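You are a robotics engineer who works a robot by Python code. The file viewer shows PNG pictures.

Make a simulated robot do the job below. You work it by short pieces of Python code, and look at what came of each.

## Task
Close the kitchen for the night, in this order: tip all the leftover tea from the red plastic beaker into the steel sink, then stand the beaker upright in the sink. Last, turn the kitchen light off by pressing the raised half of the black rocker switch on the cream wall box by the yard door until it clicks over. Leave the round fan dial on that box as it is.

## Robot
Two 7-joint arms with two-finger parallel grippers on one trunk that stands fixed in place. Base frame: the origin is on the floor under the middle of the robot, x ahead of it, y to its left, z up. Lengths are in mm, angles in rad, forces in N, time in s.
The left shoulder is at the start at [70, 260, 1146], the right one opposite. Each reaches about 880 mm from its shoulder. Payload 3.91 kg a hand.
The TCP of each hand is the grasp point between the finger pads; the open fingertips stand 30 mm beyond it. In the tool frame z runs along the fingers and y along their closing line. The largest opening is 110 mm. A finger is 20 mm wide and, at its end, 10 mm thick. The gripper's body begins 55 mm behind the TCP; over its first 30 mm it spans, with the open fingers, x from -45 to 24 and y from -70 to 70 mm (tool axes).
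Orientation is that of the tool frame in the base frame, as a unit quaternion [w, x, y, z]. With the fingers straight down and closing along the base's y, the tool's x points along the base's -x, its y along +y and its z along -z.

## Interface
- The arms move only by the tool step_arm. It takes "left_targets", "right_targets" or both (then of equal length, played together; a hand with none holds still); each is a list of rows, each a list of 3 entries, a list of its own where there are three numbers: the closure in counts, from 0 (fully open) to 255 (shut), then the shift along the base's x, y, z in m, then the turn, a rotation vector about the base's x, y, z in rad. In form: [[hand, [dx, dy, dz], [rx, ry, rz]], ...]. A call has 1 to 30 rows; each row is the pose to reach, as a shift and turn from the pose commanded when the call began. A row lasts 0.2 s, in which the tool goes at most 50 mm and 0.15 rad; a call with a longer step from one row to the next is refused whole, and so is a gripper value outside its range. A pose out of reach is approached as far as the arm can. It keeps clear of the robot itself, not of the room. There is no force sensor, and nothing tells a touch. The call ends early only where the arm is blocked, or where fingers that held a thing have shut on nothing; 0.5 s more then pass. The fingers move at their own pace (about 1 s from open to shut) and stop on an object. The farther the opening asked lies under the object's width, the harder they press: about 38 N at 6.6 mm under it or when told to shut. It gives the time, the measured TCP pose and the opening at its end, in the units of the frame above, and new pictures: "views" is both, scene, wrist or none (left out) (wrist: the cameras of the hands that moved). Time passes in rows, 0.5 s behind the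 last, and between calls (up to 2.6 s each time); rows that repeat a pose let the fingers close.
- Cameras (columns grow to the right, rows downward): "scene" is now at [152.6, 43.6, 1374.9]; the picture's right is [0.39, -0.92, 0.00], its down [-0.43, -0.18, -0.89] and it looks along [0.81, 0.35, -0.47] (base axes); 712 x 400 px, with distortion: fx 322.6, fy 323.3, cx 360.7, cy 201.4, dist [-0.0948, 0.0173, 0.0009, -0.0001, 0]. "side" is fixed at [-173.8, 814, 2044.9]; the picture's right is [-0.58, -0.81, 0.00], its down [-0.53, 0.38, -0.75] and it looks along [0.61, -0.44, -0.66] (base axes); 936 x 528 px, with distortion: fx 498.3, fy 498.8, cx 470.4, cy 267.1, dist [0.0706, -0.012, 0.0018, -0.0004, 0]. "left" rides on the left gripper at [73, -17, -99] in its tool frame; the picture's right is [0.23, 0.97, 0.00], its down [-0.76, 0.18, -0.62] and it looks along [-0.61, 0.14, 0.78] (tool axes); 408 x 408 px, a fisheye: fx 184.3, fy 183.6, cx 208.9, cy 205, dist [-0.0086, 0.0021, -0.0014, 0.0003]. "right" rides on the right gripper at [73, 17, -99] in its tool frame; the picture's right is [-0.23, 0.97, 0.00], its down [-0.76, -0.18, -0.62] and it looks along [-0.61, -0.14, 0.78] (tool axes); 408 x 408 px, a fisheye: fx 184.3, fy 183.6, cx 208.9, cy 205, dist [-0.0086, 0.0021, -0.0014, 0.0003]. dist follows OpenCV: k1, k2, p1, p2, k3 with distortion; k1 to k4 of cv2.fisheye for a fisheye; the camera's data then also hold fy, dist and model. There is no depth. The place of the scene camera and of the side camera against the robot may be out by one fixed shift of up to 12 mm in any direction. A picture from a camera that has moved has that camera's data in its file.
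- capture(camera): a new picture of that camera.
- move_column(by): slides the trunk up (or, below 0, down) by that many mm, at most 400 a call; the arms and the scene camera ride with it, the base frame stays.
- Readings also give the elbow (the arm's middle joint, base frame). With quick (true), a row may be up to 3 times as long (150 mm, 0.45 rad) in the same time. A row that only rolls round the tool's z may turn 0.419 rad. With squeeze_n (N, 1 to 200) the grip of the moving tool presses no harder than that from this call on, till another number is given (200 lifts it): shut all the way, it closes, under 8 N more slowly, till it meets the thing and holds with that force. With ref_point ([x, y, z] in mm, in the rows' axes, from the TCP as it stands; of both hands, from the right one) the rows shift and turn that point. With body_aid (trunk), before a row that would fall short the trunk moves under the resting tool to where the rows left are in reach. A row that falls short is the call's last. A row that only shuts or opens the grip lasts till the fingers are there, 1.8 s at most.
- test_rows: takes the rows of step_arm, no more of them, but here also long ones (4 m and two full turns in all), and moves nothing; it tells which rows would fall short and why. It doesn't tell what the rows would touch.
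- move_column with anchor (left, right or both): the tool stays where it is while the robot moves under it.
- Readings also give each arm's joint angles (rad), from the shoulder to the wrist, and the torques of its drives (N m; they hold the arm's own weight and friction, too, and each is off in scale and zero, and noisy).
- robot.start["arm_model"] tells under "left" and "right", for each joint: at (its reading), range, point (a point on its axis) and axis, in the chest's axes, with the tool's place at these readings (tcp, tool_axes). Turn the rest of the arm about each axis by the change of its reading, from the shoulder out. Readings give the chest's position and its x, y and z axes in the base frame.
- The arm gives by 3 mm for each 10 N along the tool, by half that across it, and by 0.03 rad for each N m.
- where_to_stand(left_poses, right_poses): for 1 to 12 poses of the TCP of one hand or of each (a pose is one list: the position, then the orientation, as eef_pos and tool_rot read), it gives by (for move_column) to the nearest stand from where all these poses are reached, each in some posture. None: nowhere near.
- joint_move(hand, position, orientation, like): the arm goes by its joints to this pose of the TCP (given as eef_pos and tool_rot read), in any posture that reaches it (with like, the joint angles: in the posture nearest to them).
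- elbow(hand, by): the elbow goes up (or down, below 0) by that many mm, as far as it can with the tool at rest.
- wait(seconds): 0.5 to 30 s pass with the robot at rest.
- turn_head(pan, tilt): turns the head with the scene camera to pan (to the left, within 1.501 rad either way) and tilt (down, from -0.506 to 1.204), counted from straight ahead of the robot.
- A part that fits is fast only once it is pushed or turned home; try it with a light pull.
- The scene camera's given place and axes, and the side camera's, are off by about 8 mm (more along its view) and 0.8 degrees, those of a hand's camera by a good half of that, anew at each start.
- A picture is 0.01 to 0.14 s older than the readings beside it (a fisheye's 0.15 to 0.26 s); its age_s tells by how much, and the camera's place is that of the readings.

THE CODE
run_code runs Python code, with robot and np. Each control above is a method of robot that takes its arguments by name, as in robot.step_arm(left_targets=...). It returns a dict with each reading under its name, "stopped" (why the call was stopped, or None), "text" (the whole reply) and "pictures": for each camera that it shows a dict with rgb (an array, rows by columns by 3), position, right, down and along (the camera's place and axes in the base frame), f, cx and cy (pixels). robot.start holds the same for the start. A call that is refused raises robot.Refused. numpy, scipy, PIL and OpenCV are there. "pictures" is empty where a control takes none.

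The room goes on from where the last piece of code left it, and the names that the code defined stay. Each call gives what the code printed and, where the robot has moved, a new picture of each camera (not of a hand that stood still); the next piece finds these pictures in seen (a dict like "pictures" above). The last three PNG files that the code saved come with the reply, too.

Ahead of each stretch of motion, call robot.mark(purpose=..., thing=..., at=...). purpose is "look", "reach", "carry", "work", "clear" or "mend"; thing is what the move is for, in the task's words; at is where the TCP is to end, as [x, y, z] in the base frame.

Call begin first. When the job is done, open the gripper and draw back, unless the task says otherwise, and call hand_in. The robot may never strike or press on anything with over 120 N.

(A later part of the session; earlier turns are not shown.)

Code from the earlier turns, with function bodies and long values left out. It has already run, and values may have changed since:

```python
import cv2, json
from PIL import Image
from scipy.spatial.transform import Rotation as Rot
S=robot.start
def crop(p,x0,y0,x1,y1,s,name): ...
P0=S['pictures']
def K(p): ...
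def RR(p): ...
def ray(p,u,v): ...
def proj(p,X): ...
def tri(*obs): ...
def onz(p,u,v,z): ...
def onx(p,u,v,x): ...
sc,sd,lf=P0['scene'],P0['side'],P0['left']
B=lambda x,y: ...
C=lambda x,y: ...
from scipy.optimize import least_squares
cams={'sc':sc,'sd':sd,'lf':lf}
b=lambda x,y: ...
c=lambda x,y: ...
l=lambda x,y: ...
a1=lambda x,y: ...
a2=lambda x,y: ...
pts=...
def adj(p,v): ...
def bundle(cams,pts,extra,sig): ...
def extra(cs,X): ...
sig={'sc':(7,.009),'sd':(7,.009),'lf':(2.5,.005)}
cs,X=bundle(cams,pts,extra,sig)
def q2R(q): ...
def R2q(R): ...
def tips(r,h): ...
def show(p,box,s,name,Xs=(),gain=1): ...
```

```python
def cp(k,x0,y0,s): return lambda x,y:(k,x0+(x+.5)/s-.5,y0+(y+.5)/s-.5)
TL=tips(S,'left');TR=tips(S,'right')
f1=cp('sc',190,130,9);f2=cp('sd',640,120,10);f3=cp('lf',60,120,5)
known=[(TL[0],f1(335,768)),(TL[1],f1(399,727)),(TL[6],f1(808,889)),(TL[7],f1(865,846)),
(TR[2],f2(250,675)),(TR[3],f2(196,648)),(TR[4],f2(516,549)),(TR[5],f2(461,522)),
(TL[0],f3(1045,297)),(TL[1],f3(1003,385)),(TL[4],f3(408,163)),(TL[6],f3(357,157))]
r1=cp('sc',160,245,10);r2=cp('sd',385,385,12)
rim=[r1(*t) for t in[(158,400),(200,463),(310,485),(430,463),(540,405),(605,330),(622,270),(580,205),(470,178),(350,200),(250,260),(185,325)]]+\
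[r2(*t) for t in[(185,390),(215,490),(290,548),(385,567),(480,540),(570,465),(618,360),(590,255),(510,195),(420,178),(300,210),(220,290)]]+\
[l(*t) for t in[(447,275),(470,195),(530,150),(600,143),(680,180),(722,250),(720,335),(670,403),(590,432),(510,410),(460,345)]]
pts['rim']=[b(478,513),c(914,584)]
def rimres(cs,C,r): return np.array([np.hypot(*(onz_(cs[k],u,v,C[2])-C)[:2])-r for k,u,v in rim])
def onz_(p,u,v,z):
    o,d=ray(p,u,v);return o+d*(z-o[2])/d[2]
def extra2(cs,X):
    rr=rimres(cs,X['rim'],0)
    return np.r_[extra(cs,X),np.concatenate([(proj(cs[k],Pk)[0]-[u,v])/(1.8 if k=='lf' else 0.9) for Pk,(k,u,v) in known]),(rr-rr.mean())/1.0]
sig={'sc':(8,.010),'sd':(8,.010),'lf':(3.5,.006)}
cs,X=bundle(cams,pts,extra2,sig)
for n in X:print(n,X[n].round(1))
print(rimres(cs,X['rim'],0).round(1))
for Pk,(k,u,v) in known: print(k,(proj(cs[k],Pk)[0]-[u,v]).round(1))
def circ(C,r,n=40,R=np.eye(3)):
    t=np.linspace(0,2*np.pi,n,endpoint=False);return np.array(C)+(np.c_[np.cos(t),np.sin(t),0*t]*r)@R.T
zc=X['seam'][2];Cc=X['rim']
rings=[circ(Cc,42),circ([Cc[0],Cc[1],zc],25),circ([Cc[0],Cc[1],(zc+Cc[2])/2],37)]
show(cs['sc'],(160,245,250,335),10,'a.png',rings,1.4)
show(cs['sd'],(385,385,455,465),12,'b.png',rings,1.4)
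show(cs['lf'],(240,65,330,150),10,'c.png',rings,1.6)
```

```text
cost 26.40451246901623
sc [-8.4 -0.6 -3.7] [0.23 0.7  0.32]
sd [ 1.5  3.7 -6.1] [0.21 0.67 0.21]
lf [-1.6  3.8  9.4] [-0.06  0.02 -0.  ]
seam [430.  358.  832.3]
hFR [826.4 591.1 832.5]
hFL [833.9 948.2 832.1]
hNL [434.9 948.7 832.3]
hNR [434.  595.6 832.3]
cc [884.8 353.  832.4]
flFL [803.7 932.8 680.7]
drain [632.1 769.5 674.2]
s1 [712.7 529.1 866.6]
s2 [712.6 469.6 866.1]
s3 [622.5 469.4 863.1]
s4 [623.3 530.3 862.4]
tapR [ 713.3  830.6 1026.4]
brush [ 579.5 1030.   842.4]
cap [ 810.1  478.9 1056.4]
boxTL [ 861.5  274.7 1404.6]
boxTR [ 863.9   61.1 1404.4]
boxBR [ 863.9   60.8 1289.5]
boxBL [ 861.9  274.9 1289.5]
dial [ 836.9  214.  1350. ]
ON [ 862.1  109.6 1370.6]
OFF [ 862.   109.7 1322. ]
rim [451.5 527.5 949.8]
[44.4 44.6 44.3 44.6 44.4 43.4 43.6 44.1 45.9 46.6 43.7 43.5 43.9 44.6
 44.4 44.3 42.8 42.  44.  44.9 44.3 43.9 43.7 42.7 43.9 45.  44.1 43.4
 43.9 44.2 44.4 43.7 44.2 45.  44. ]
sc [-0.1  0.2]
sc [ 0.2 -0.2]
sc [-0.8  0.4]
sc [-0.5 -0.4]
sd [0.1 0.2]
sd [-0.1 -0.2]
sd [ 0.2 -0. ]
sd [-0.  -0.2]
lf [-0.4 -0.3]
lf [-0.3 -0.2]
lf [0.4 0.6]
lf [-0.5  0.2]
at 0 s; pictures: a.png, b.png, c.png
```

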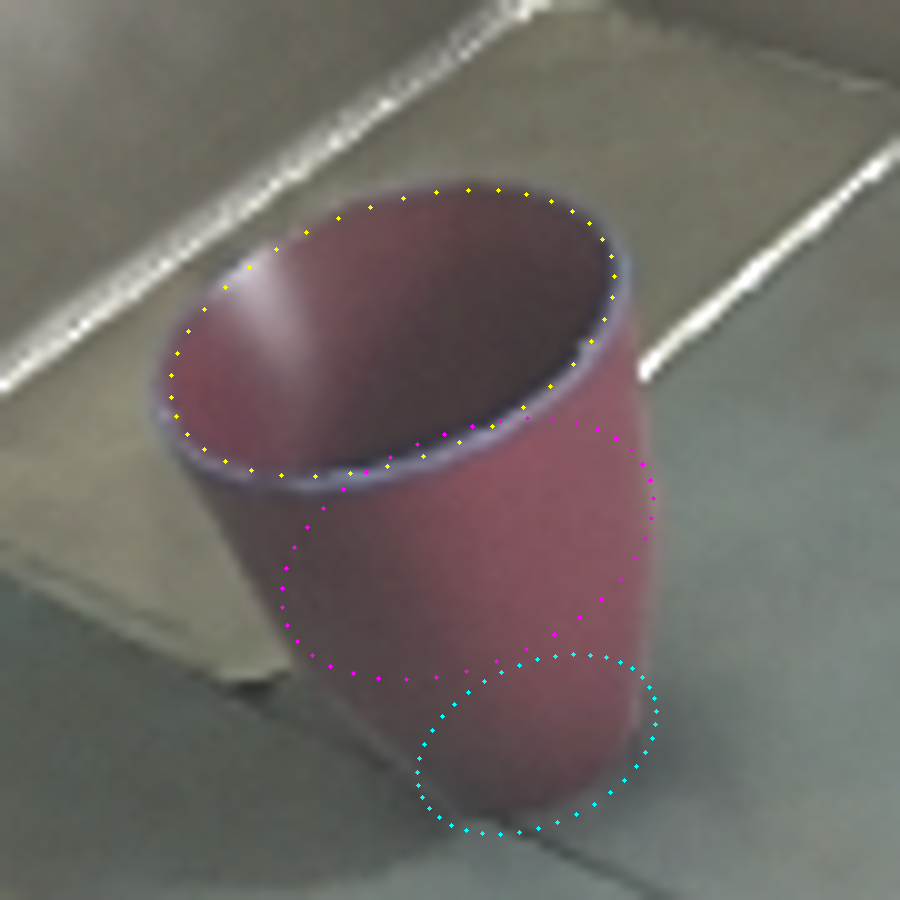

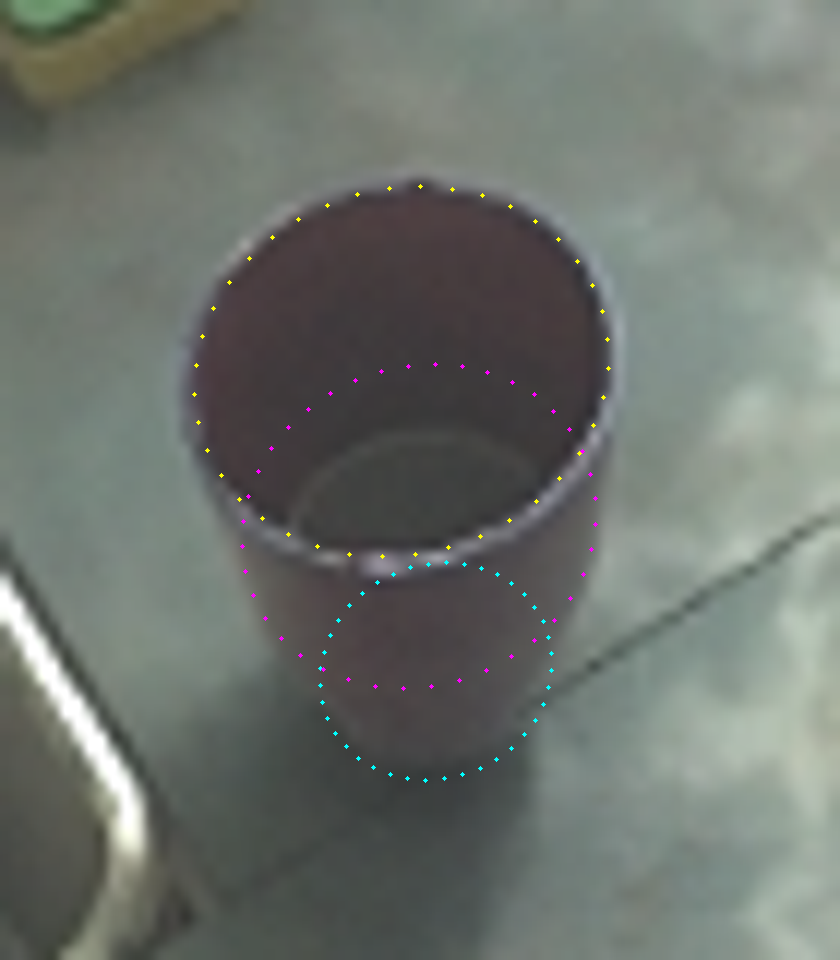

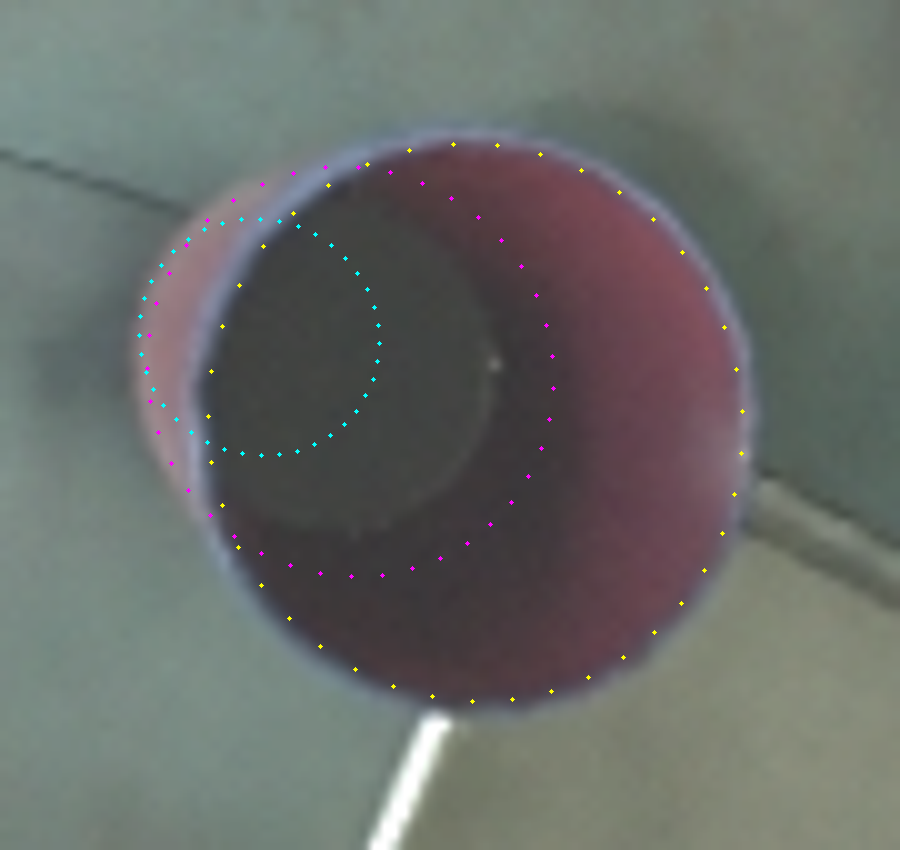

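```python
print('blue tap',tri((cs['sc'],114.5,149),(cs['sd'],231,417)))
AM=S['arm_model']['left']
def fk(q,chest=np.array([0.8,-0.4,1145.2])):
    R=np.eye(3);t=np.zeros(3);P=[];A=[]
    for i in range(7):
        a=np.array(AM['axis'][i]);p=np.array(AM['point'][i]);Ri=Rot.from_rotvec(a/np.linalg.norm(a)*(q[i]-AM['at'][i])).as_matrix()
        P.append(R@p+t+chest);A.append(R@a)
        t=R@(p-Ri@p)+t;R=R@Ri
    return R@np.array(AM['tcp'])+t+chest,R@np.array(AM['tool_axes']).T,np.array(P),np.array(A)
print(fk(S['left_joint angles'])[:2])
def Rz(a):return Rot.from_rotvec([0,0,np.radians(a)]).as_matrix()
def toolR(psi,al,camup):
    al=np.radians(al);z=np.array([np.cos(al),0,-np.sin(al)]);x=np.array([np.sin(al),0,np.cos(al)])*(1 if camup else -1)
    return Rz(psi)@np.c_[x,np.cross(z,x),z]
def rows_from(p0,R0,poses):
    return [[int(g),[float(v) for v in (np.array(p)-p0)/1000],[float(v) for v in Rot.from_matrix(R@R0.T).as_rotvec()]] for g,p,R in poses]
p0=np.array(S['left_eef_pos']);R0=q2R(S['left_tool_rot'])
for cu in(0,1):
    Rg=toolR(35,42,cu);G=np.array([451.5,527.5,915])
    r=robot.test_rows(left_targets=rows_from(p0,R0,[(0,G-Rg[:,2]*130,Rg),(0,G-Rg[:,2]*10,Rg)]))
    print(r)
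```

```text
blue tap (array([ 560.4,  880.8, 1136.8]), [0.8, 0.8])
(array([ 524.56997824,  425.2782339 , 1096.81276933]), array([[-9.99999913e-01,  6.72699567e-04, -6.10593892e-04],
       [ 6.72295727e-04,  9.99999849e-01,  1.37679534e-04],
       [ 6.10726276e-04,  1.37348739e-04, -1.00000020e+00]]))
{'stopped': None, 'text': 'left hand would fall short: row 1, 2 (row 1: joint 2, 7 at its end (1 is at the shoulder); short by 76.0 mm and 0.436 rad; another posture of the arm reaches the last pose; with body_aid the robot looks for a place from which the rows are in reach)', 'left hand would fall short': 'row 1, 2 (row 1: joint 2, 7 at its end (1 is at the shoulder); short by 76.0 mm and 0.436 rad; another posture of the arm reaches the last pose; with body_aid the robot looks for a place from which the rows are in reach)', 'pictures': {}}
{'stopped': None, 'text': 'left hand would fall short: row 1, 2 (row 1: joint 2, 4 at its end (1 is at the shoulder); short by 48.0 mm and 0.663 rad; another posture of the arm reaches the last pose; with body_aid the robot looks for a place from which the rows are in reach)', 'left hand would fall short': 'row 1, 2 (row 1: joint 2, 4 at its end (1 is at the shoulder); short by 48.0 mm and 0.663 rad; another posture of the arm reaches the last pose; with body_aid the robot looks for a place from which the rows are in reach)', 'pictures': {}}
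at 0 s; pictures: scene, side
```

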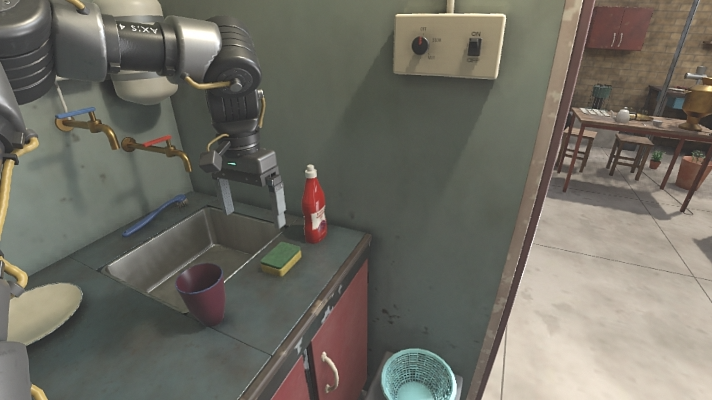

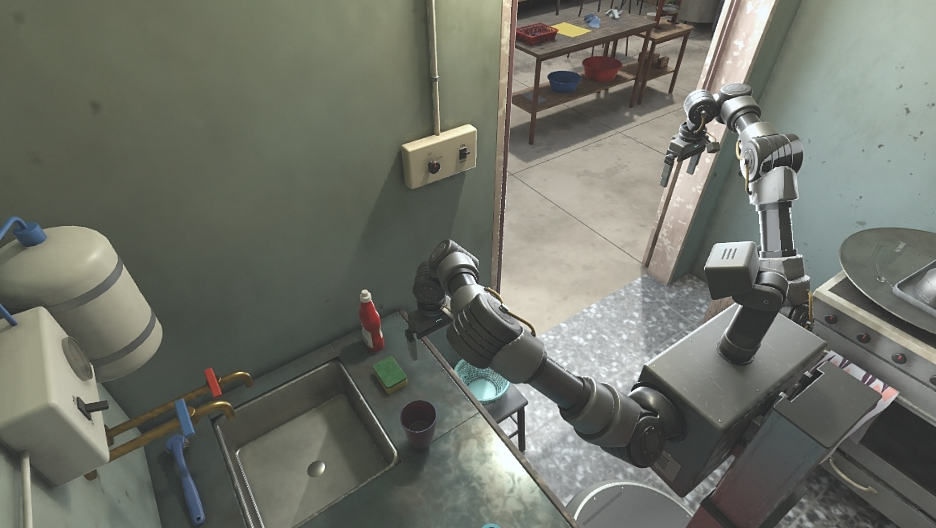

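```python
lo,hi=np.array(AM['range']).T
AX=np.array(AM['axis']);AX/=np.linalg.norm(AX,axis=1)[:,None];PT=np.array(AM['point']);AT=np.array(AM['at'])
KX=[np.array([[0,-a[2],a[1]],[a[2],0,-a[0]],[-a[1],a[0],0]]) for a in AX];KX2=[k@k for k in KX]
TA=Rot.from_matrix(np.array(AM['tool_axes']).T).as_matrix();TC=np.array(AM['tcp'])
def fk(q,dz=0):
    ch=np.array([0.8,-0.4,1145.2+dz]);R=np.eye(3);t=np.zeros(3);P=np.zeros((7,3));A=np.zeros((7,3))
    for i in range(7):
        d=q[i]-AT[i];Ri=np.eye(3)+np.sin(d)*KX[i]+(1-np.cos(d))*KX2[i]
        P[i]=R@PT[i]+t+ch;A[i]=R@AX[i];t=R@(PT[i]-Ri@PT[i])+t;R=R@Ri
    return R@TC+t+ch,R@TA,P,A
def ik(p,R,q,dz=0,it=60,center=0.0):
    q=np.array(q,float)
    for k in range(it):
        pc,Rc,P,A=fk(q,dz);e=np.r_[(p-pc)/300,cv2.Rodrigues(R@Rc.T)[0][:,0]]
        n=np.linalg.norm(e)
        if n<1e-3 and (center==0 or k>8):break
        J=np.r_[np.cross(A,pc-P).T/300,A.T]
        Ji=J.T@np.linalg.inv(J@J.T+1e-3*np.eye(6));dq=Ji@e
        if center and k<8:
            g=np.maximum(0,0.5-(q-lo))-np.maximum(0,0.5-(hi-q));dq+=(np.eye(7)-Ji@J)@g*center
        dq*=min(1,0.4/(np.abs(dq).max()+1e-9));q=np.clip(q+dq,lo+.02,hi-.02)
    return q,n
rng=np.random.default_rng(0)
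def sols(p,R,dz=0,n=60):
    out=[]
    for i in range(n):
        q,e=ik(p,R,rng.uniform(lo,hi),dz,50,0.5)
        if e<2e-3 and all(np.abs(q-o).max()>.35 for o in out):out.append(q)
    return sorted(out,key=lambda q:q[0])
np.set_printoptions(suppress=True,precision=2,linewidth=160)
def pr(p,R,dz=0):
    for q in sols(p,R,dz):
        P=fk(q,dz)[2];print('  ',q,'m %.2f'%min((q-lo).min(),(hi-q).min()),'el',P[3].round(),'j5',P[4].round())
for psi in(20,45,70):
    Rg=toolR(psi,42,1);print('psi',psi);pr(G-Rg[:,2]*120,Rg);print();pr(G-Rg[:,2]*10,Rg)
Rg=toolR(45,42,1);print('place');pr(np.array([570,780,755])-Rg[:,2]*10,Rg)
```

```text
psi 20

   [-0.65  1.54  0.55  2.32 -0.98 -0.79 -0.74] m 0.20 el [  94.  638. 1132.] j5 [ 287.  507. 1115.]
   [-0.61  2.37 -0.51  2.32  0.31 -0.79 -0.76] m 0.20 el [ 241.  535. 1343.] j5 [ 286.  508. 1115.]
   [-0.24  1.46  0.22  2.32 -1.1  -0.79 -0.74] m 0.20 el [  92.  637. 1105.] j5 [ 287.  507. 1115.]
   [-0.17  1.78 -0.2   2.32 -0.62 -0.79 -0.75] m 0.20 el [ 113.  631. 1213.] j5 [ 287.  507. 1115.]
   [ 0.11  0.73  0.01  2.32  1.45 -1.89  2.4 ] m 0.02 el [133. 514. 870.] j5 [312. 424. 992.]
   [ 0.17  0.45  0.3   2.32  1.02 -1.9   2.4 ] m 0.11 el [156. 432. 818.] j5 [312. 424. 992.]
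   [ 0.44  1.6  -0.61  2.32 -0.9  -0.79 -0.74] m 0.20 el [  96.  639. 1151.] j5 [ 287.  507. 1115.]
   [ 0.51 -0.05  0.91  2.32  0.12 -1.9   2.39] m 0.11 el [273. 266. 824.] j5 [313. 424. 992.]
   [ 0.83  1.59 -0.98  2.32 -0.92 -0.79 -0.74] m 0.20 el [  95.  639. 1146.] j5 [ 287.  507. 1115.]
   [ 0.9  -0.21  1.43  2.32 -0.49 -1.9   2.38] m 0.11 el [368. 210. 915.] j5 [313. 423. 993.]
   [ 1.17 -0.2   1.78  2.32 -0.89 -1.9   2.38] m 0.11 el [415. 213. 993.] j5 [313. 423. 993.]
   [ 1.22  1.59 -1.37  2.32 -0.93 -0.79 -0.74] m 0.20 el [  95.  639. 1143.] j5 [ 287.  507. 1115.]
   [ 1.51 -0.05  2.24  2.32 -1.44 -1.89  2.38] m 0.03 el [ 448.  267. 1104.] j5 [313. 423. 993.]
   [ 1.66  1.59 -1.8   2.32 -0.95 -0.79 -0.74] m 0.20 el [  95.  639. 1141.] j5 [ 287.  507. 1115.]
   [ 1.94  0.24  2.07  2.32  1.45 -0.79 -0.77] m 0.02 el [ 413.  376. 1261.] j5 [ 286.  508. 1115.]
   [ 2.05  1.59 -2.18  2.32 -0.96 -0.79 -0.74] m 0.20 el [  94.  639. 1138.] j5 [ 287.  507. 1115.]
   [ 2.33  0.54  2.44  2.32  0.74 -0.79 -0.76] m 0.12 el [ 316.  471. 1344.] j5 [ 286.  508. 1115.]
psi 45

   [-1.    2.14  0.6   2.34 -1.45 -0.85  0.58] m 0.02 el [ 267.  570. 1242.] j5 [ 365.  396. 1119.]
   [-0.85  2.34  0.23  2.33 -1.11 -0.86  0.57] m 0.18 el [ 292.  526. 1300.] j5 [ 365.  396. 1119.]
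   [ 0.23  1.15 -0.56  2.33  1.01 -1.84 -2.57] m 0.17 el [135. 599. 986.] j5 [299. 432. 988.]
   [ 0.43  0.    0.87  2.33 -0.79 -1.84 -2.64] m 0.17 el [247. 283. 810.] j5 [301. 428. 986.]
   [ 0.48  1.25 -0.93  2.33  1.21 -1.84 -2.57] m 0.17 el [ 152.  611. 1027.] j5 [299. 432. 989.]
   [ 1.02  1.3  -1.64  2.34  1.44 -1.83 -2.56] m 0.02 el [ 181.  616. 1075.] j5 [298. 432. 989.]
   [ 1.35 -0.28  1.39  2.34  1.45 -0.85  0.49] m 0.02 el [ 435.  184. 1070.] j5 [ 363.  401. 1121.]
   [ 1.68 -0.27  1.83  2.33  0.96 -0.86  0.5 ] m 0.13 el [ 442.  187. 1179.] j5 [ 364.  400. 1121.]
   [ 1.92 -0.17  2.17  2.33  0.57 -0.86  0.51] m 0.18 el [ 431.  222. 1258.] j5 [ 365.  400. 1121.]
   [ 2.14  1.   -2.54  2.34 -1.45 -0.85  0.58] m 0.02 el [ 267.  570. 1242.] j5 [ 365.  396. 1119.]
   [ 2.15  0.06  2.55  2.33  0.07 -0.86  0.53] m 0.02 el [ 399.  302. 1330.] j5 [ 365.  399. 1120.]
psi 70

   [-1.02  2.5   0.44  2.2  -1.45 -0.48  1.14] m 0.02 el [ 351.  476. 1283.] j5 [ 417.  338. 1106.]
   [ 1.   -0.38  0.9   2.2   1.38 -0.48  1.39] m 0.02 el [385. 141. 968.] j5 [ 417.  332. 1100.]
   [ 1.93 -0.34  2.32  2.22  0.09 -0.41  1.27] m 0.06 el [ 419.  154. 1253.] j5 [ 413.  334. 1103.]
place
   [ 0.37  0.84  0.07  1.02 -0.38 -0.74 -2.13] m 0.87 el [190. 544. 923.] j5 [390. 663. 906.]
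   [ 0.43  0.59  0.51  1.04 -0.18 -0.87 -2.79] m 0.21 el [222. 482. 877.] j5 [398. 637. 881.]
   [ 0.46  1.03 -0.39  1.01 -0.43 -0.61 -1.69] m 0.98 el [188. 578. 974.] j5 [398. 670. 927.]
   [ 0.55  0.43  0.77  1.05  0.04 -0.89  2.98] m 0.02 el [265. 437. 872.] j5 [418. 614. 877.]
   [ 0.77  1.16 -1.07  1.02 -0.4  -0.48 -1.28] m 0.98 el [ 204.  596. 1029.] j5 [410. 668. 943.]
   [ 0.83  0.29  1.21  1.03  0.33 -0.79  2.19] m 0.69 el [341. 394. 915.] j5 [453. 599. 901.]
   [ 1.03  1.18 -1.53  1.03 -0.36 -0.42 -1.06] m 0.99 el [ 219.  598. 1057.] j5 [415. 664. 948.]
   [ 1.25  0.33  1.91  1.01  0.42 -0.52  1.26] m 0.66 el [ 398.  409. 1026.] j5 [461. 619. 942.]
   [ 1.26  1.16 -1.94  1.03 -0.31 -0.37 -0.87] m 0.62 el [ 237.  595. 1080.] j5 [420. 660. 951.]
   [ 1.46  0.46  2.34  1.03  0.32 -0.38  0.77] m 0.23 el [ 394.  449. 1086.] j5 [451. 632. 952.]
   [ 1.53  1.05 -2.54  1.04 -0.19 -0.3  -0.54] m 0.02 el [ 271.  580. 1112.] j5 [427. 654. 953.]
at 0 s; pictures: none, as the robot has not moved
```

```python
for z in(835,900,1000,1100):
    x=onz(cs['sd'],491,524,z);print(x,proj(cs['lf'],x),proj(cs['sc'],x),proj(P0['right'],x))
show(cs['lf'],(130,0,408,140),5,'a.png',[],1.5)
def axR(a,deg):a=np.array(a,float);return Rot.from_rotvec(a/np.linalg.norm(a)*np.radians(deg)).as_matrix()
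def hdir(a):return np.array([np.cos(np.radians(a)),np.sin(np.radians(a)),0])
def tiltR(az,deg):return axR(np.cross([0,0,1],hdir(az)),deg)
q0=np.array(S['left_joint angles'])
for psi in(10,20,30):
  Rg=toolR(psi,42,1);pre=G-Rg[:,2]*110
  qp,e=ik(pre,Rg,[-0.17,1.9,-0.2,2.32,-0.62,-0.79,-0.75])
  way=[(0,)+fk(q0+(qp-q0)*s)[:2] for s in np.linspace(0,1,9)[1:]]
  print(psi,qp,[w[1].round() for w in way])
  for psp in (30,45):
    Rp=toolR(psp,42,1);Pp=np.array([545,745,960.])
    seq=way+[(0,G-Rg[:,2]*10,Rg),(0,G+[0,0,50],Rg),(0,Pp,Rp)]+[(0,Pp+[0,0,-40],tiltR(psp-60,t)@Rp) for t in(60,115,60)]+[(0,Pp+[0,20,-60],Rp),(0,np.array([555,770,760.]),Rp)]
    try:print(psp,robot.test_rows(left_targets=rows_from(p0,R0,seq))['text'])
    except Exception as ex:print(ex)
```

```text
[184.2 501.8 835. ] [[285.73 -11.67]] [[101.52 442.72]] [[409.59  35.2 ]]
[164.9 518.9 900. ] [[309.17 -25.26]] [[ 61.75 427.48]] [[421.62  33.41]]
[ 135.3  545.1 1000. ] [[355.33 -44.82]] [[-15.82 398.26]] [[440.82  31.5 ]]
[ 105.7  571.4 1100. ] [[413.74 -56.88]] [[-136.21  362.34]] [[460.64  30.8 ]]
10 [ 0.48  2.08 -0.88  2.49 -0.35 -0.54 -0.98] [array([ 509.,  482., 1097.]), array([ 488.,  528., 1091.]), array([ 465.,  561., 1079.]), array([ 441.,  579., 1061.]), array([ 419.,  583., 1040.]), array([ 401.,  572., 1019.]), array([ 386.,  550., 1002.]), array([374., 520., 990.])]
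30 every row is in reach
45 left hand would fall short: row 13 (row 13: the arm is stretched; short by 2.0 mm and 0.105 rad; another posture of the arm reaches the last pose; with body_aid the robot looks for a place from which the rows are in reach)
20 [ 0.15  2.09 -0.51  2.49 -0.58 -0.76 -0.52] [array([ 514.,  476., 1088.]), array([ 499.,  517., 1078.]), array([ 483.,  547., 1066.]), array([ 465.,  566., 1052.]), array([ 447.,  573., 1036.]), array([ 429.,  570., 1022.]), array([ 412.,  558., 1009.]), array([ 394.,  539., 1001.])]
30 every row is in reach
45 left hand would fall short: row 13 (row 13: the arm is stretched; short by 2.0 mm and 0.105 rad; another posture of the arm reaches the last pose; with body_aid the robot looks for a place from which the rows are in reach)
30 [-0.33  2.4  -0.25  2.49 -0.59 -0.92  0.03] [array([ 522.,  461., 1075.]), array([ 518.,  490., 1057.]), array([ 510.,  513., 1042.]), array([ 500.,  528., 1030.]), array([ 486.,  536., 1021.]), array([ 468.,  539., 1015.]), array([ 446.,  536., 1012.]), array([ 420.,  531., 1014.])]
30 left hand would fall short: row 13, 14, 16 (row 13: joint 1, 2 at its end (1 is at the shoulder); short by 3.0 mm and 5.742 rad; another posture of the arm reaches the last pose; with body_aid the robot looks for a place from which the rows are in reach)
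45 left hand would fall short: row 12, 13, 14, 15, 16 (row 12: joint 1, 2 at its end (1 is at the shoulder); short by 11.0 mm and 0.349 rad; another posture of the arm reaches the last pose; with body_aid the robot looks for a place from which the rows are in reach)
at 0 s; pictures: scene, side, a.png
```

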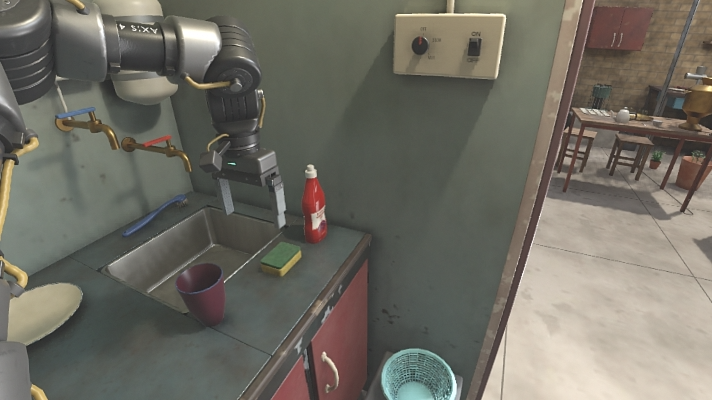

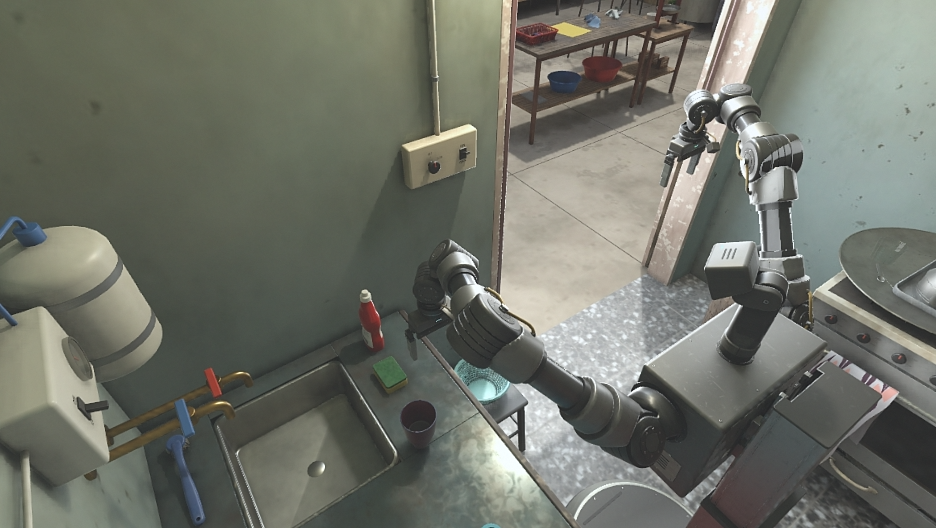

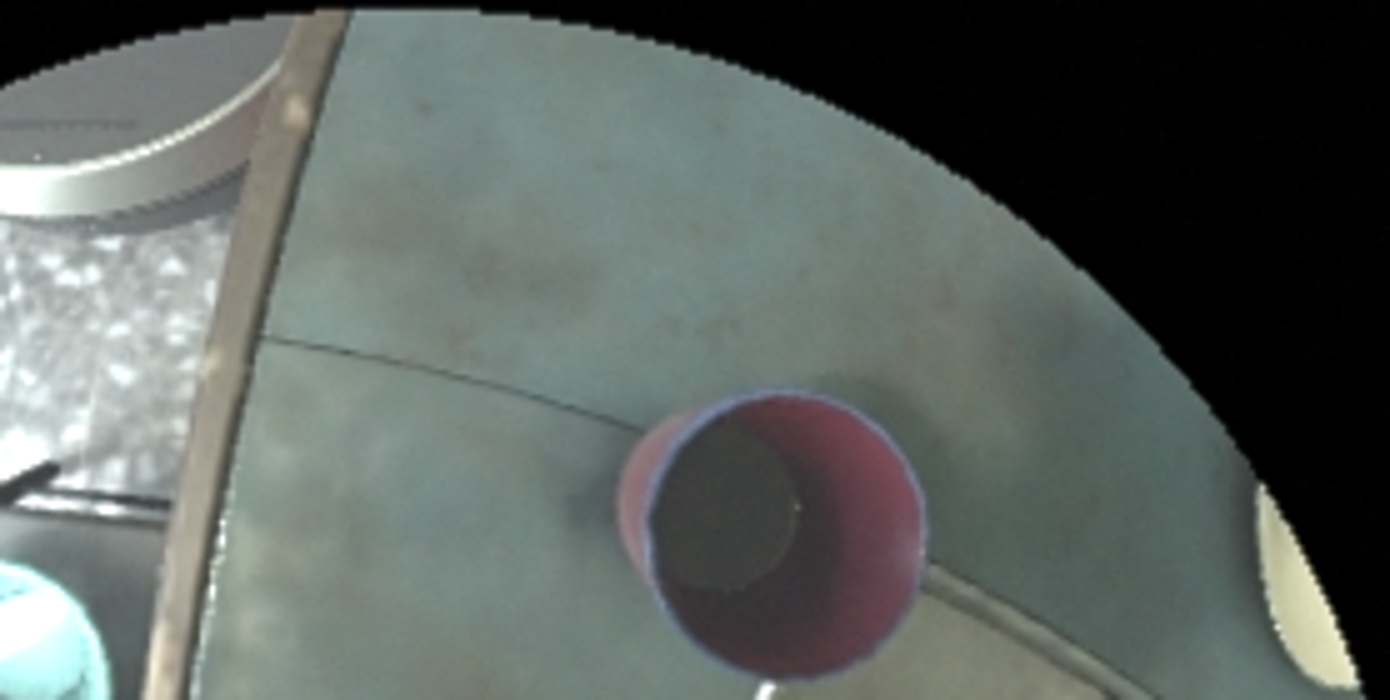

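```python
robot.mark(purpose="look",thing="counter beside the steel sink",at=[float(v) for v in p0])
r=robot.turn_head(pan=0.95,tilt=0.62)
H1=r['pictures']['scene'];print(r['text'])
show(H1,(0,0,712,400),2,'a.png',[],1.3)
```

```text
time_s: 1.4
left_eef_pos: [525.0, 426.6, 1097.6]
left_tool_rot: [0.0, 0.0, 1.0, 0.0]
left_gripper_width: 110.0
left_joint angles: [-0.62, 2.519, 0.536, 1.59, -1.206, 0.716, 2.274]
left_joint torques: [15.48, 7.58, 1.82, -5.85, -0.12, 0.13, 0.03]
left_elbow: [273.4, 469.4, 1387.5]
right_eef_pos: [523.6, -426.3, 1273.2]
right_tool_rot: [0.0, 0.0, 1.0, 0.0]
right_gripper_width: 110.0
right_joint angles: [2.606, 0.197, 2.539, 1.042, 1.438, 1.419, -2.318]
right_joint torques: [13.34, -7.15, 2.37, -6.09, -0.08, 0.01, -0.2]
right_elbow: [277.4, -351.3, 1447.2]
trunk travel left (down, up): [-656.0, 284.0]
chest position: [0.7, -0.4, 1145.2]
chest axes: [[1.0, 0.0, -0.0002], [0.0, 1.0, 0.0], [0.0002, 0.0, 1.0]]
head pan, tilt: [0.951, 0.62]
at 1 s; pictures: scene, side, a.png
```

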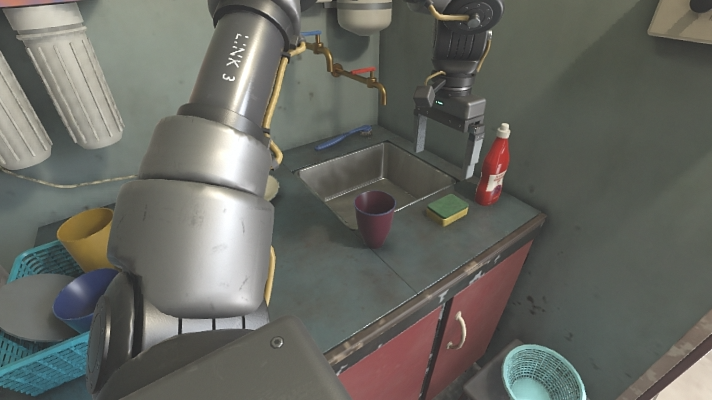

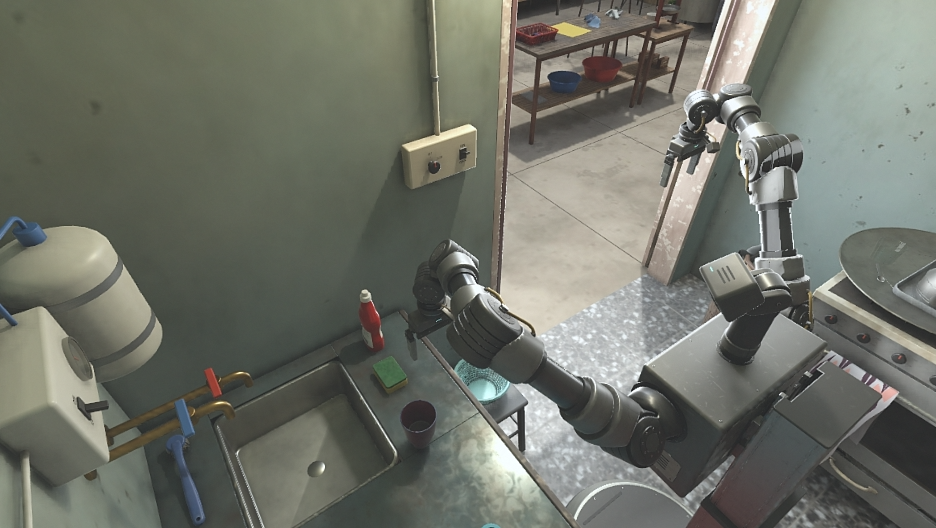

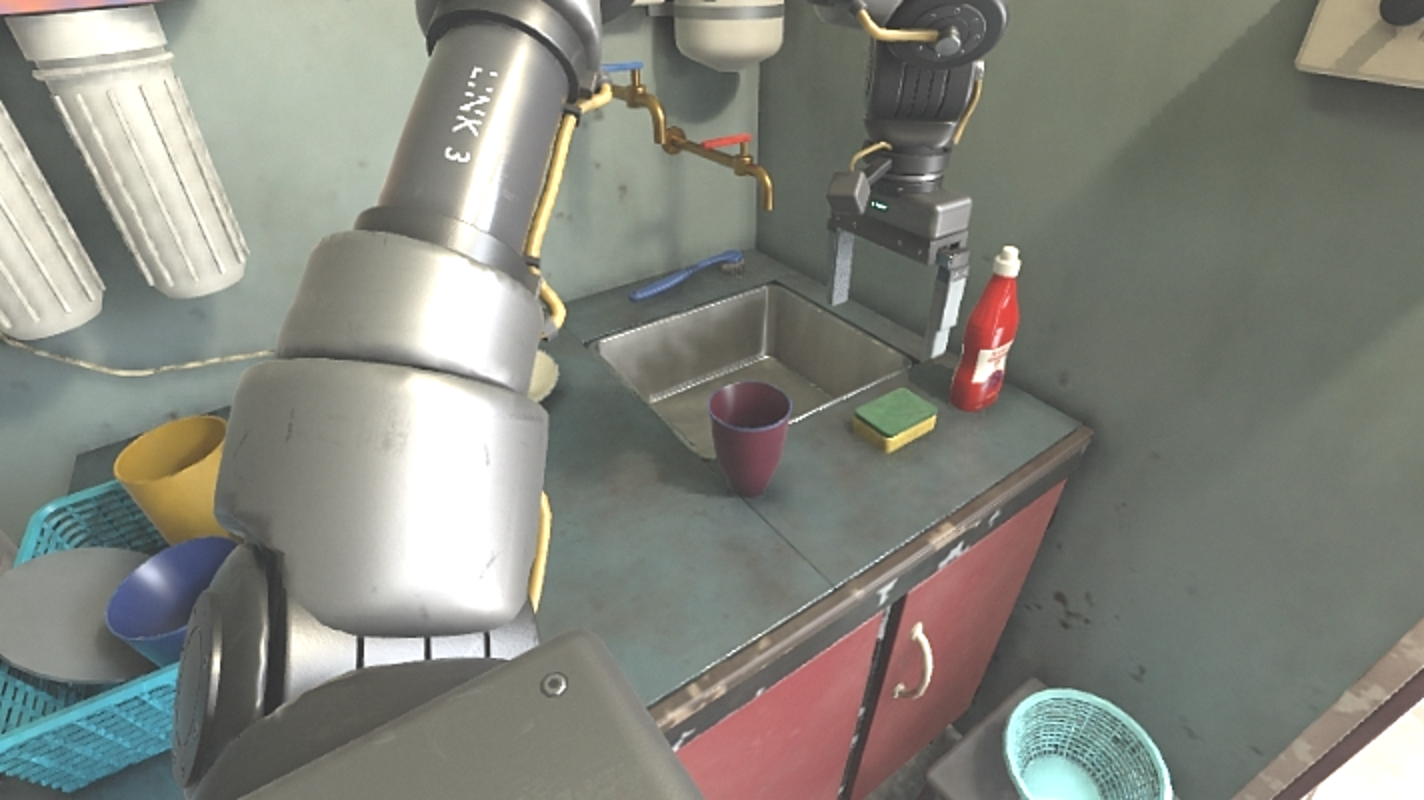

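```python
AL=52;OFF=10;D=35
print('drain r',[onz(cs['sd'],*c(*t)[1:],674) for t in[(469,800),(542,790),(512,763),(500,829)]])
print('floor edges',[onz(cs['sd'],*c(*t)[1:],674) for t in[(200,722),(400,610),(605,497),(635,520),(790,780)]])
print('rim inner',[onz(cs['sd'],*c(*t)[1:],832) for t in[(700,525),(800,690),(700,852),(500,972)]])
def pourR(psi,s,a1=10,ph1=143): return toolR(psi,AL+(a1-AL)*s,1)@Rz(ph1*s)
ub=toolR(0,AL,1).T@[0,0,1.]   # beaker up in tool axes
rimT=np.array([0,0,OFF])+ub*D
def lipof(R):
    u=R@ub;g=np.array([0,0,-1.]);h=g-u*(g@u);n=np.linalg.norm(h)
    return R@rimT+45*h/max(n,1e-6),np.degrees(np.arccos(np.clip(u[2],-1,1))),u
for psi in(15,25):
  Rg=toolR(psi,AL,1);pre=G-Rg[:,2]*110
  qp,e=ik(pre,Rg,[-0.17,1.9,-0.2,2.32,-0.62,-0.79,-0.75])
  way=[(0,)+fk(q0+(qp-q0)*s)[:2] for s in np.linspace(0,1,7)[1:]]
  print(psi,qp,[w[1].round() for w in way])
  for psp in (35,45):
    lip=np.array([590,715,870.])
    seq=[(0,G-Rg[:,2]*10,Rg),(0,G+[0,0,50],Rg),(0,np.array([555,745,930.]),toolR(psp,AL,1))]
    for s in(.5,.75,1,.75,.5):
        R=pourR(psp,s);seq.append((0,lip-lipof(R)[0],R))
    Rp=toolR(38,AL,1)
    seq+=[(0,np.array([586,733,880.])-Rp[:,2]*10,Rp),(0,np.array([586,733,750.])-Rp[:,2]*10,Rp)]
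    print(psp,robot.test_rows(left_targets=rows_from(p0,R0,way+seq))['text'])
    q=qp
    for g,p,R in seq:
        q,e=ik(p,R,q,center=.3);P=fk(q)[2];print('   ',p.round(),round(lipof(R)[1]),q,'%.3f'%e,P[3].round(),P[4].round(),P[5].round())
```

```text
drain r [array([644.2, 791.1, 674. ]), array([621.1, 747.6, 674. ]), array([652., 757., 674.]), array([612.1, 781.5, 674. ])]
floor edges [array([811.8, 923.2, 674. ]), array([814.7, 778.7, 674. ]), array([816.7, 614. , 674. ]), array([783.5, 603.8, 674. ]), array([525.9, 604.2, 674. ])]
rim inner [array([643. , 593.9, 832. ]), array([494.4, 595.6, 832. ]), array([437.2, 693.9, 832. ]), array([442.2, 816.8, 832. ])]
15 [ 0.19  2.1  -0.4   2.46 -0.71 -0.38 -0.56] [array([ 503.,  480., 1092.]), array([ 477.,  520., 1080.]), array([ 451.,  543., 1063.]), array([ 427.,  549., 1041.]), array([ 405.,  537., 1020.]), array([ 386.,  510., 1002.])]
35 every row is in reach
    [446. 526. 923.] 0 [-0.22  1.84 -0.09  2.24 -0.74 -0.51 -0.73] 0.000 [ 122.  625. 1235.] [ 307.  515. 1143.] [ 333.  496. 1073.]
    [452. 528. 965.] 0 [-0.14  1.93 -0.08  2.24 -0.79 -0.4  -0.65] 0.000 [ 119.  615. 1270.] [ 310.  509. 1186.] [ 339.  497. 1115.]
    [555. 745. 930.] 0 [-0.82  2.01  0.26  1.33 -0.56 -0.05 -0.76] 0.000 [ 213.  599. 1237.] [ 421.  654. 1142.] [ 459.  678. 1080.]
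    [592. 764. 892.] 55 [-1.08  2.14 -0.01  1.3   0.06 -0.4  -1.78] 0.000 [ 265.  578. 1215.] [ 411.  655. 1049.] [459. 670. 990.]
    [595. 747. 915.] 84 [-1.05  2.19 -0.11  1.41  0.21 -0.65 -2.41] 0.000 [ 273.  571. 1225.] [ 400.  640. 1041.] [449. 645. 981.]
    [591. 724. 926.] 110 [-1.13  2.38 -0.33  1.5   0.38 -0.98 -2.83] 0.013 [ 324.  529. 1232.] [ 400.  616. 1028.] [439. 617. 961.]
    [595. 747. 915.] 84 [-1.05  2.12 -0.01  1.41  0.19 -0.64 -2.51] 0.000 [ 256.  583. 1216.] [ 396.  642. 1038.] [449. 645. 981.]
    [592. 764. 892.] 55 [-1.09  2.05  0.17  1.3  -0.02 -0.39 -1.93] 0.000 [ 243.  593. 1201.] [ 407.  657. 1046.] [459. 670. 990.]
    [581. 729. 888.] 0 [-1.08  2.05  0.46  1.26 -0.55 -0.11 -0.67] 0.000 [ 249.  589. 1209.] [ 453.  635. 1102.] [ 489.  657. 1038.]
    [581. 729. 758.] 0 [-1.13  2.29  0.    1.16 -0.01 -0.11 -0.23] 0.559 [ 310.  544. 1224.] [ 468.  634. 1076.] [ 516.  657. 1020.]
45 every row is in reach
    [446. 526. 923.] 0 [-0.22  1.84 -0.09  2.24 -0.74 -0.51 -0.73] 0.000 [ 122.  625. 1235.] [ 307.  515. 1143.] [ 333.  496. 1073.]
    [452. 528. 965.] 0 [-0.14  1.93 -0.08  2.24 -0.79 -0.4  -0.65] 0.000 [ 119.  615. 1270.] [ 310.  509. 1186.] [ 339.  497. 1115.]
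    [555. 745. 930.] 0 [-0.86  2.08  0.25  1.33 -0.62 -0.1  -0.53] 0.000 [ 235.  587. 1247.] [ 440.  635. 1145.] [ 472.  662. 1080.]
    [584. 763. 892.] 55 [-1.08  2.21  0.    1.35 -0.15 -0.5  -1.55] 0.000 [ 285.  563. 1225.] [ 432.  628. 1055.] [468. 648. 990.]
    [589. 747. 915.] 84 [-1.07  2.25 -0.04  1.44 -0.1  -0.76 -2.15] 0.000 [ 293.  555. 1232.] [ 429.  607. 1049.] [464. 622. 981.]
    [589. 724. 926.] 110 [-1.12  2.34 -0.1   1.52 -0.09 -1.04 -2.64] 0.000 [ 320.  533. 1232.] [ 431.  579. 1031.] [457. 592. 959.]
    [589. 747. 915.] 84 [-1.07  2.12  0.14  1.44 -0.11 -0.77 -2.35] 0.000 [ 263.  580. 1215.] [ 421.  614. 1045.] [464. 622. 981.]
    [584. 763. 892.] 55 [-1.11  2.06  0.28  1.34 -0.24 -0.53 -1.78] 0.000 [ 250.  590. 1201.] [ 426.  634. 1053.] [468. 648. 990.]
    [581. 729. 888.] 0 [-1.09  2.04  0.49  1.25 -0.57 -0.11 -0.69] 0.000 [ 247.  590. 1206.] [ 452.  636. 1102.] [ 489.  657. 1038.]
    [581. 729. 758.] 0 [-1.13  2.29  0.    1.16 -0.01 -0.11 -0.23] 0.559 [ 310.  544. 1224.] [ 468.  634. 1076.] [ 516.  657. 1020.]
25 [-0.08  2.22 -0.2   2.49 -0.76 -0.48 -0.2 ] [array([ 508.,  468., 1081.]), array([ 489.,  500., 1066.]), array([ 467.,  520., 1049.]), array([ 444.,  526., 1032.]), array([ 419.,  520., 1016.]), array([ 393.,  503., 1004.])]
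35 left hand would fall short: row 10, 11, 12, 13, 14, 15, 16 (row 10: joint 1, 7 at its end (1 is at the shoulder); short by 13.0 mm and 1.117 rad; another posture of the arm reaches the last pose; with body_aid the robot looks for a place from which the rows are in reach)
    [446. 525. 923.] 0 [-0.45  2.04 -0.01  2.27 -0.69 -0.59 -0.39] 0.000 [ 173.  597. 1287.] [ 326.  487. 1148.] [ 340.  475. 1073.]
    [452. 528. 965.] 0 [-0.32  2.09 -0.02  2.27 -0.77 -0.48 -0.35] 0.000 [ 158.  589. 1313.] [ 326.  482. 1190.] [ 346.  478. 1115.]
    [555. 745. 930.] 0 [-0.81  2.02  0.22  1.33 -0.53 -0.04 -0.73] 0.000 [ 216.  597. 1241.] [ 421.  653. 1142.] [ 459.  678. 1080.]
    [592. 764. 892.] 55 [-1.08  2.15 -0.02  1.3   0.06 -0.4  -1.77] 0.000 [ 268.  576. 1217.] [ 411.  655. 1049.] [459. 670. 990.]
    [595. 747. 915.] 84 [-1.05  2.19 -0.12  1.41  0.21 -0.66 -2.4 ] 0.000 [ 275.  570. 1226.] [ 400.  640. 1041.] [449. 645. 981.]
    [591. 724. 926.] 110 [-1.13  2.38 -0.33  1.5   0.38 -0.98 -2.83] 0.013 [ 324.  529. 1232.] [ 400.  616. 1028.] [439. 617. 961.]
    [595. 747. 915.] 84 [-1.05  2.12 -0.01  1.41  0.19 -0.64 -2.51] 0.000 [ 256.  583. 1216.] [ 396.  642. 1038.] [449. 645. 981.]
    [592. 764. 892.] 55 [-1.09  2.05  0.17  1.3  -0.02 -0.39 -1.93] 0.000 [ 243.  593. 1201.] [ 407.  657. 1046.] [459. 670. 990.]
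    [581. 729. 888.] 0 [-1.08  2.05  0.46  1.26 -0.55 -0.11 -0.67] 0.000 [ 249.  589. 1209.] [ 453.  635. 1102.] [ 489.  657. 1038.]
    [581. 729. 758.] 0 [-1.13  2.29  0.    1.16 -0.01 -0.11 -0.23] 0.559 [ 310.  544. 1224.] [ 468.  634. 1076.] [ 516.  657. 1020.]
45 left hand would fall short: row 10, 11, 12, 13, 14, 15, 16 (row 10: joint 1, 7 at its end (1 is at the shoulder); short by 12.0 mm and 1.169 rad; another posture of the arm reaches the last pose; with body_aid the robot looks for a place from which the rows are in reach)
    [446. 525. 923.] 0 [-0.45  2.04 -0.01  2.27 -0.69 -0.59 -0.39] 0.000 [ 173.  597. 1287.] [ 326.  487. 1148.] [ 340.  475. 1073.]
    [452. 528. 965.] 0 [-0.32  2.09 -0.02  2.27 -0.77 -0.48 -0.35] 0.000 [ 158.  589. 1313.] [ 326.  482. 1190.] [ 346.  478. 1115.]
    [555. 745. 930.] 0 [-0.85  2.1   0.21  1.33 -0.6  -0.09 -0.51] 0.000 [ 238.  584. 1251.] [ 440.  634. 1144.] [ 472.  662. 1080.]
    [584. 763. 892.] 55 [-1.08  2.22 -0.01  1.35 -0.14 -0.5  -1.54] 0.000 [ 287.  561. 1226.] [ 433.  627. 1055.] [468. 648. 990.]
    [589. 747. 915.] 84 [-1.07  2.25 -0.05  1.44 -0.1  -0.76 -2.14] 0.000 [ 294.  554. 1233.] [ 429.  607. 1049.] [464. 622. 981.]
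    [589. 724. 926.] 110 [-1.12  2.34 -0.1   1.52 -0.09 -1.04 -2.64] 0.000 [ 320.  533. 1232.] [ 431.  579. 1031.] [457. 592. 959.]
    [589. 747. 915.] 84 [-1.07  2.12  0.14  1.44 -0.11 -0.77 -2.35] 0.000 [ 263.  580. 1215.] [ 421.  614. 1045.] [464. 622. 981.]
    [584. 763. 892.] 55 [-1.11  2.06  0.28  1.34 -0.24 -0.53 -1.78] 0.000 [ 250.  590. 1201.] [ 426.  634. 1053.] [468. 648. 990.]
    [581. 729. 888.] 0 [-1.09  2.04  0.49  1.25 -0.57 -0.11 -0.69] 0.000 [ 247.  590. 1206.] [ 452.  636. 1102.] [ 489.  657. 1038.]
    [581. 729. 758.] 0 [-1.13  2.29  0.    1.16 -0.01 -0.11 -0.23] 0.559 [ 310.  544. 1224.] [ 468.  634. 1076.] [ 516.  657. 1020.]
at 1 s; pictures: scene, side
```

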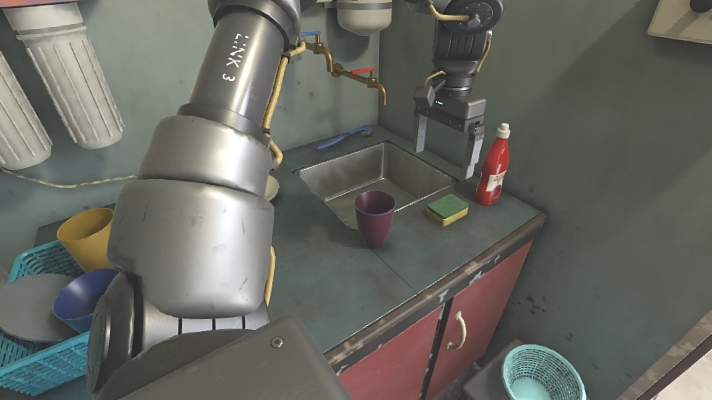

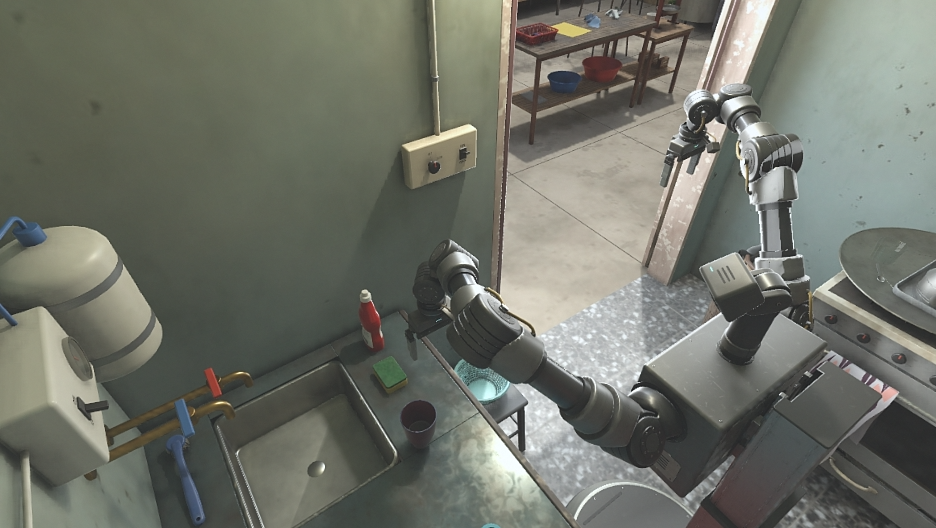

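```python
def ease(n,k=3):
    w=np.minimum(1,np.minimum(np.arange(1,n+1),np.arange(n,0,-1))/(k+.5));return np.cumsum(w)/w.sum()
PSI=12
Rg=toolR(PSI,AL,1);pre=G-Rg[:,2]*105
reach=lambda s:(0,p0+(pre-p0)*s+np.array([0,20,0])*np.sin(np.pi*s),toolR(PSI,90+(AL-90)*s,1)@Rz(-(180-PSI)*(1-s)))
print(np.round(reach(0)[2]-R0,3))
seq=[(0,G-Rg[:,2]*10,Rg),(0,G+[0,0,50],Rg),(0,np.array([555,745,930.]),toolR(45,AL,1))]+seq[3:]
t1=robot.test_rows(left_targets=rows_from(p0,R0,[reach(s) for s in np.linspace(0,1,9)[1:]]+seq))['text']
poses=[reach(s) for s in ease(25)]
t2=robot.test_rows(left_targets=rows_from(p0,R0,poses))['text'];print(t1,t2)
cur=[p0.copy(),R0.copy()]
def go(poses,**kw):
    global last
    last=robot.step_arm(left_targets=rows_from(cur[0],cur[1],poses),**kw)
    cur[0]=np.array(poses[-1][1],float);cur[1]=poses[-1][2]
    print('\n'.join(t for t in last['text'].split('\n') if not t.startswith(('right','chest axes','head'))),'\nstopped',last['stopped'])
    print('err',np.array(last['left_eef_pos'])-cur[0],np.degrees(Rot.from_matrix(q2R(last['left_tool_rot'])@cur[1].T).as_rotvec()))
    return last
if t1==t2=='every row is in reach':
    robot.mark(purpose="reach",thing="red plastic beaker",at=[float(v) for v in G-Rg[:,2]*10])
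    go(poses)
```

```text
[[-0. -0.  0.]
 [-0.  0.  0.]
 [-0.  0.  0.]]
every row is in reach every row is in reach
time_s: 6.8
left_eef_pos: [386.0, 513.8, 996.4]
left_tool_rot: [-0.034, 0.94, 0.099, 0.325]
left_gripper_width: 110.0
left_joint angles: [0.51, 1.869, -0.457, 2.443, -1.031, -0.326, -0.634]
left_joint torques: [5.47, 14.85, 2.68, -1.82, 0.53, -0.4, 0.03]
left_elbow: [45.6, 627.0, 1247.0]
left joints allow a turn about the tool's z of: [2.269, -3.665]
trunk travel left (down, up): [-656.0, 284.0]
chest position: [0.8, -0.5, 1147.6] 
stopped None
err [-2.27 -0.26 -1.34] [ 0.01 -0.14  0.02]
at 7 s; pictures: scene, left, side
```

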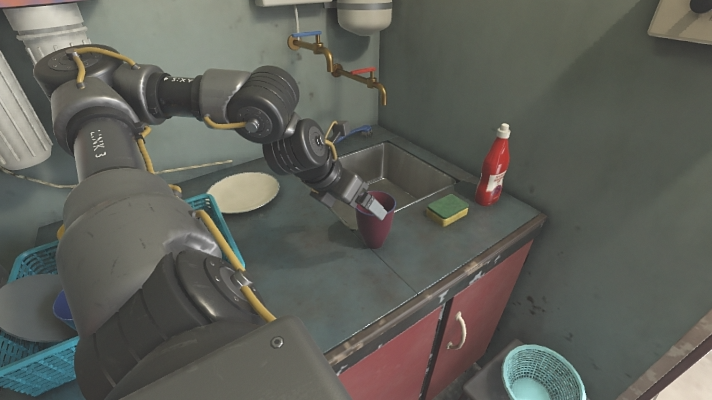

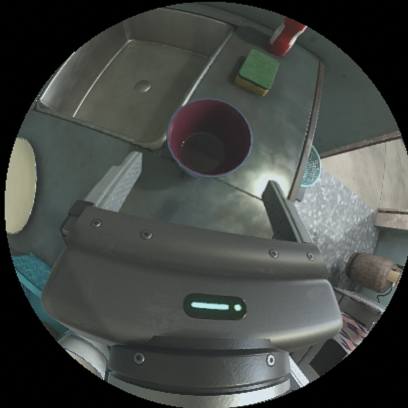

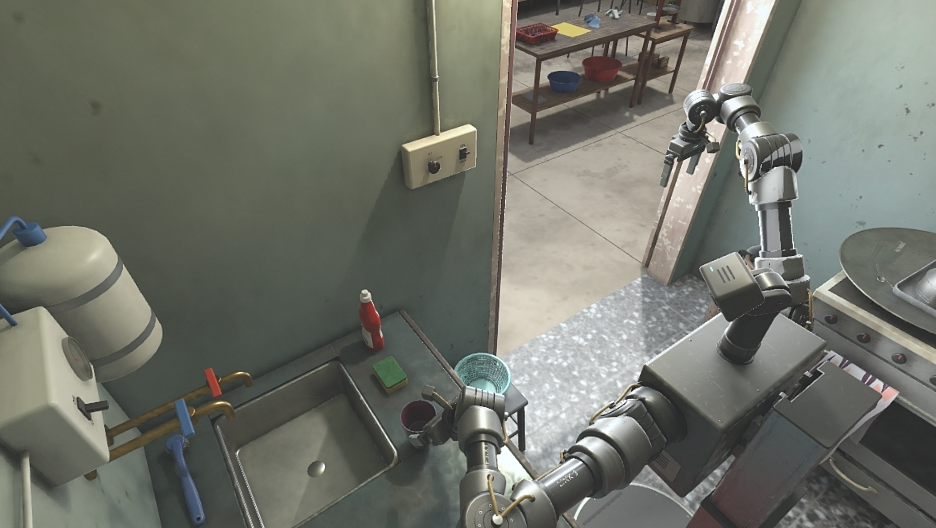

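```python
camT=R0.T@(cs['lf']['position']-p0);camR=RR(cs['lf'])@R0
print(camT)
def hand(pic,r):
    R=q2R(r['left_tool_rot']);q=dict(pic);q['position']=np.array(r['left_eef_pos'])+R@camT
    q['right'],q['down'],q['along']=camR@R.T;return q
L1=hand(seen['left'],last);r1_=last;print(L1['position'],seen['left']['position'])
show(L1,(30,0,330,220),5,'a.png',[circ(X['rim'],44.2),[X[k] for k in('seam','hFR','hFL','hNL','hNR','cc','flFL','drain','s1','s2','s3','s4')],tips(last,'left')],1.4)
```

```text
[  74.72  -13.51 -105.66]
[ 376.82  525.71 1125.64] [ 381.8  529.  1118. ]
at 7 s; pictures: a.png
```

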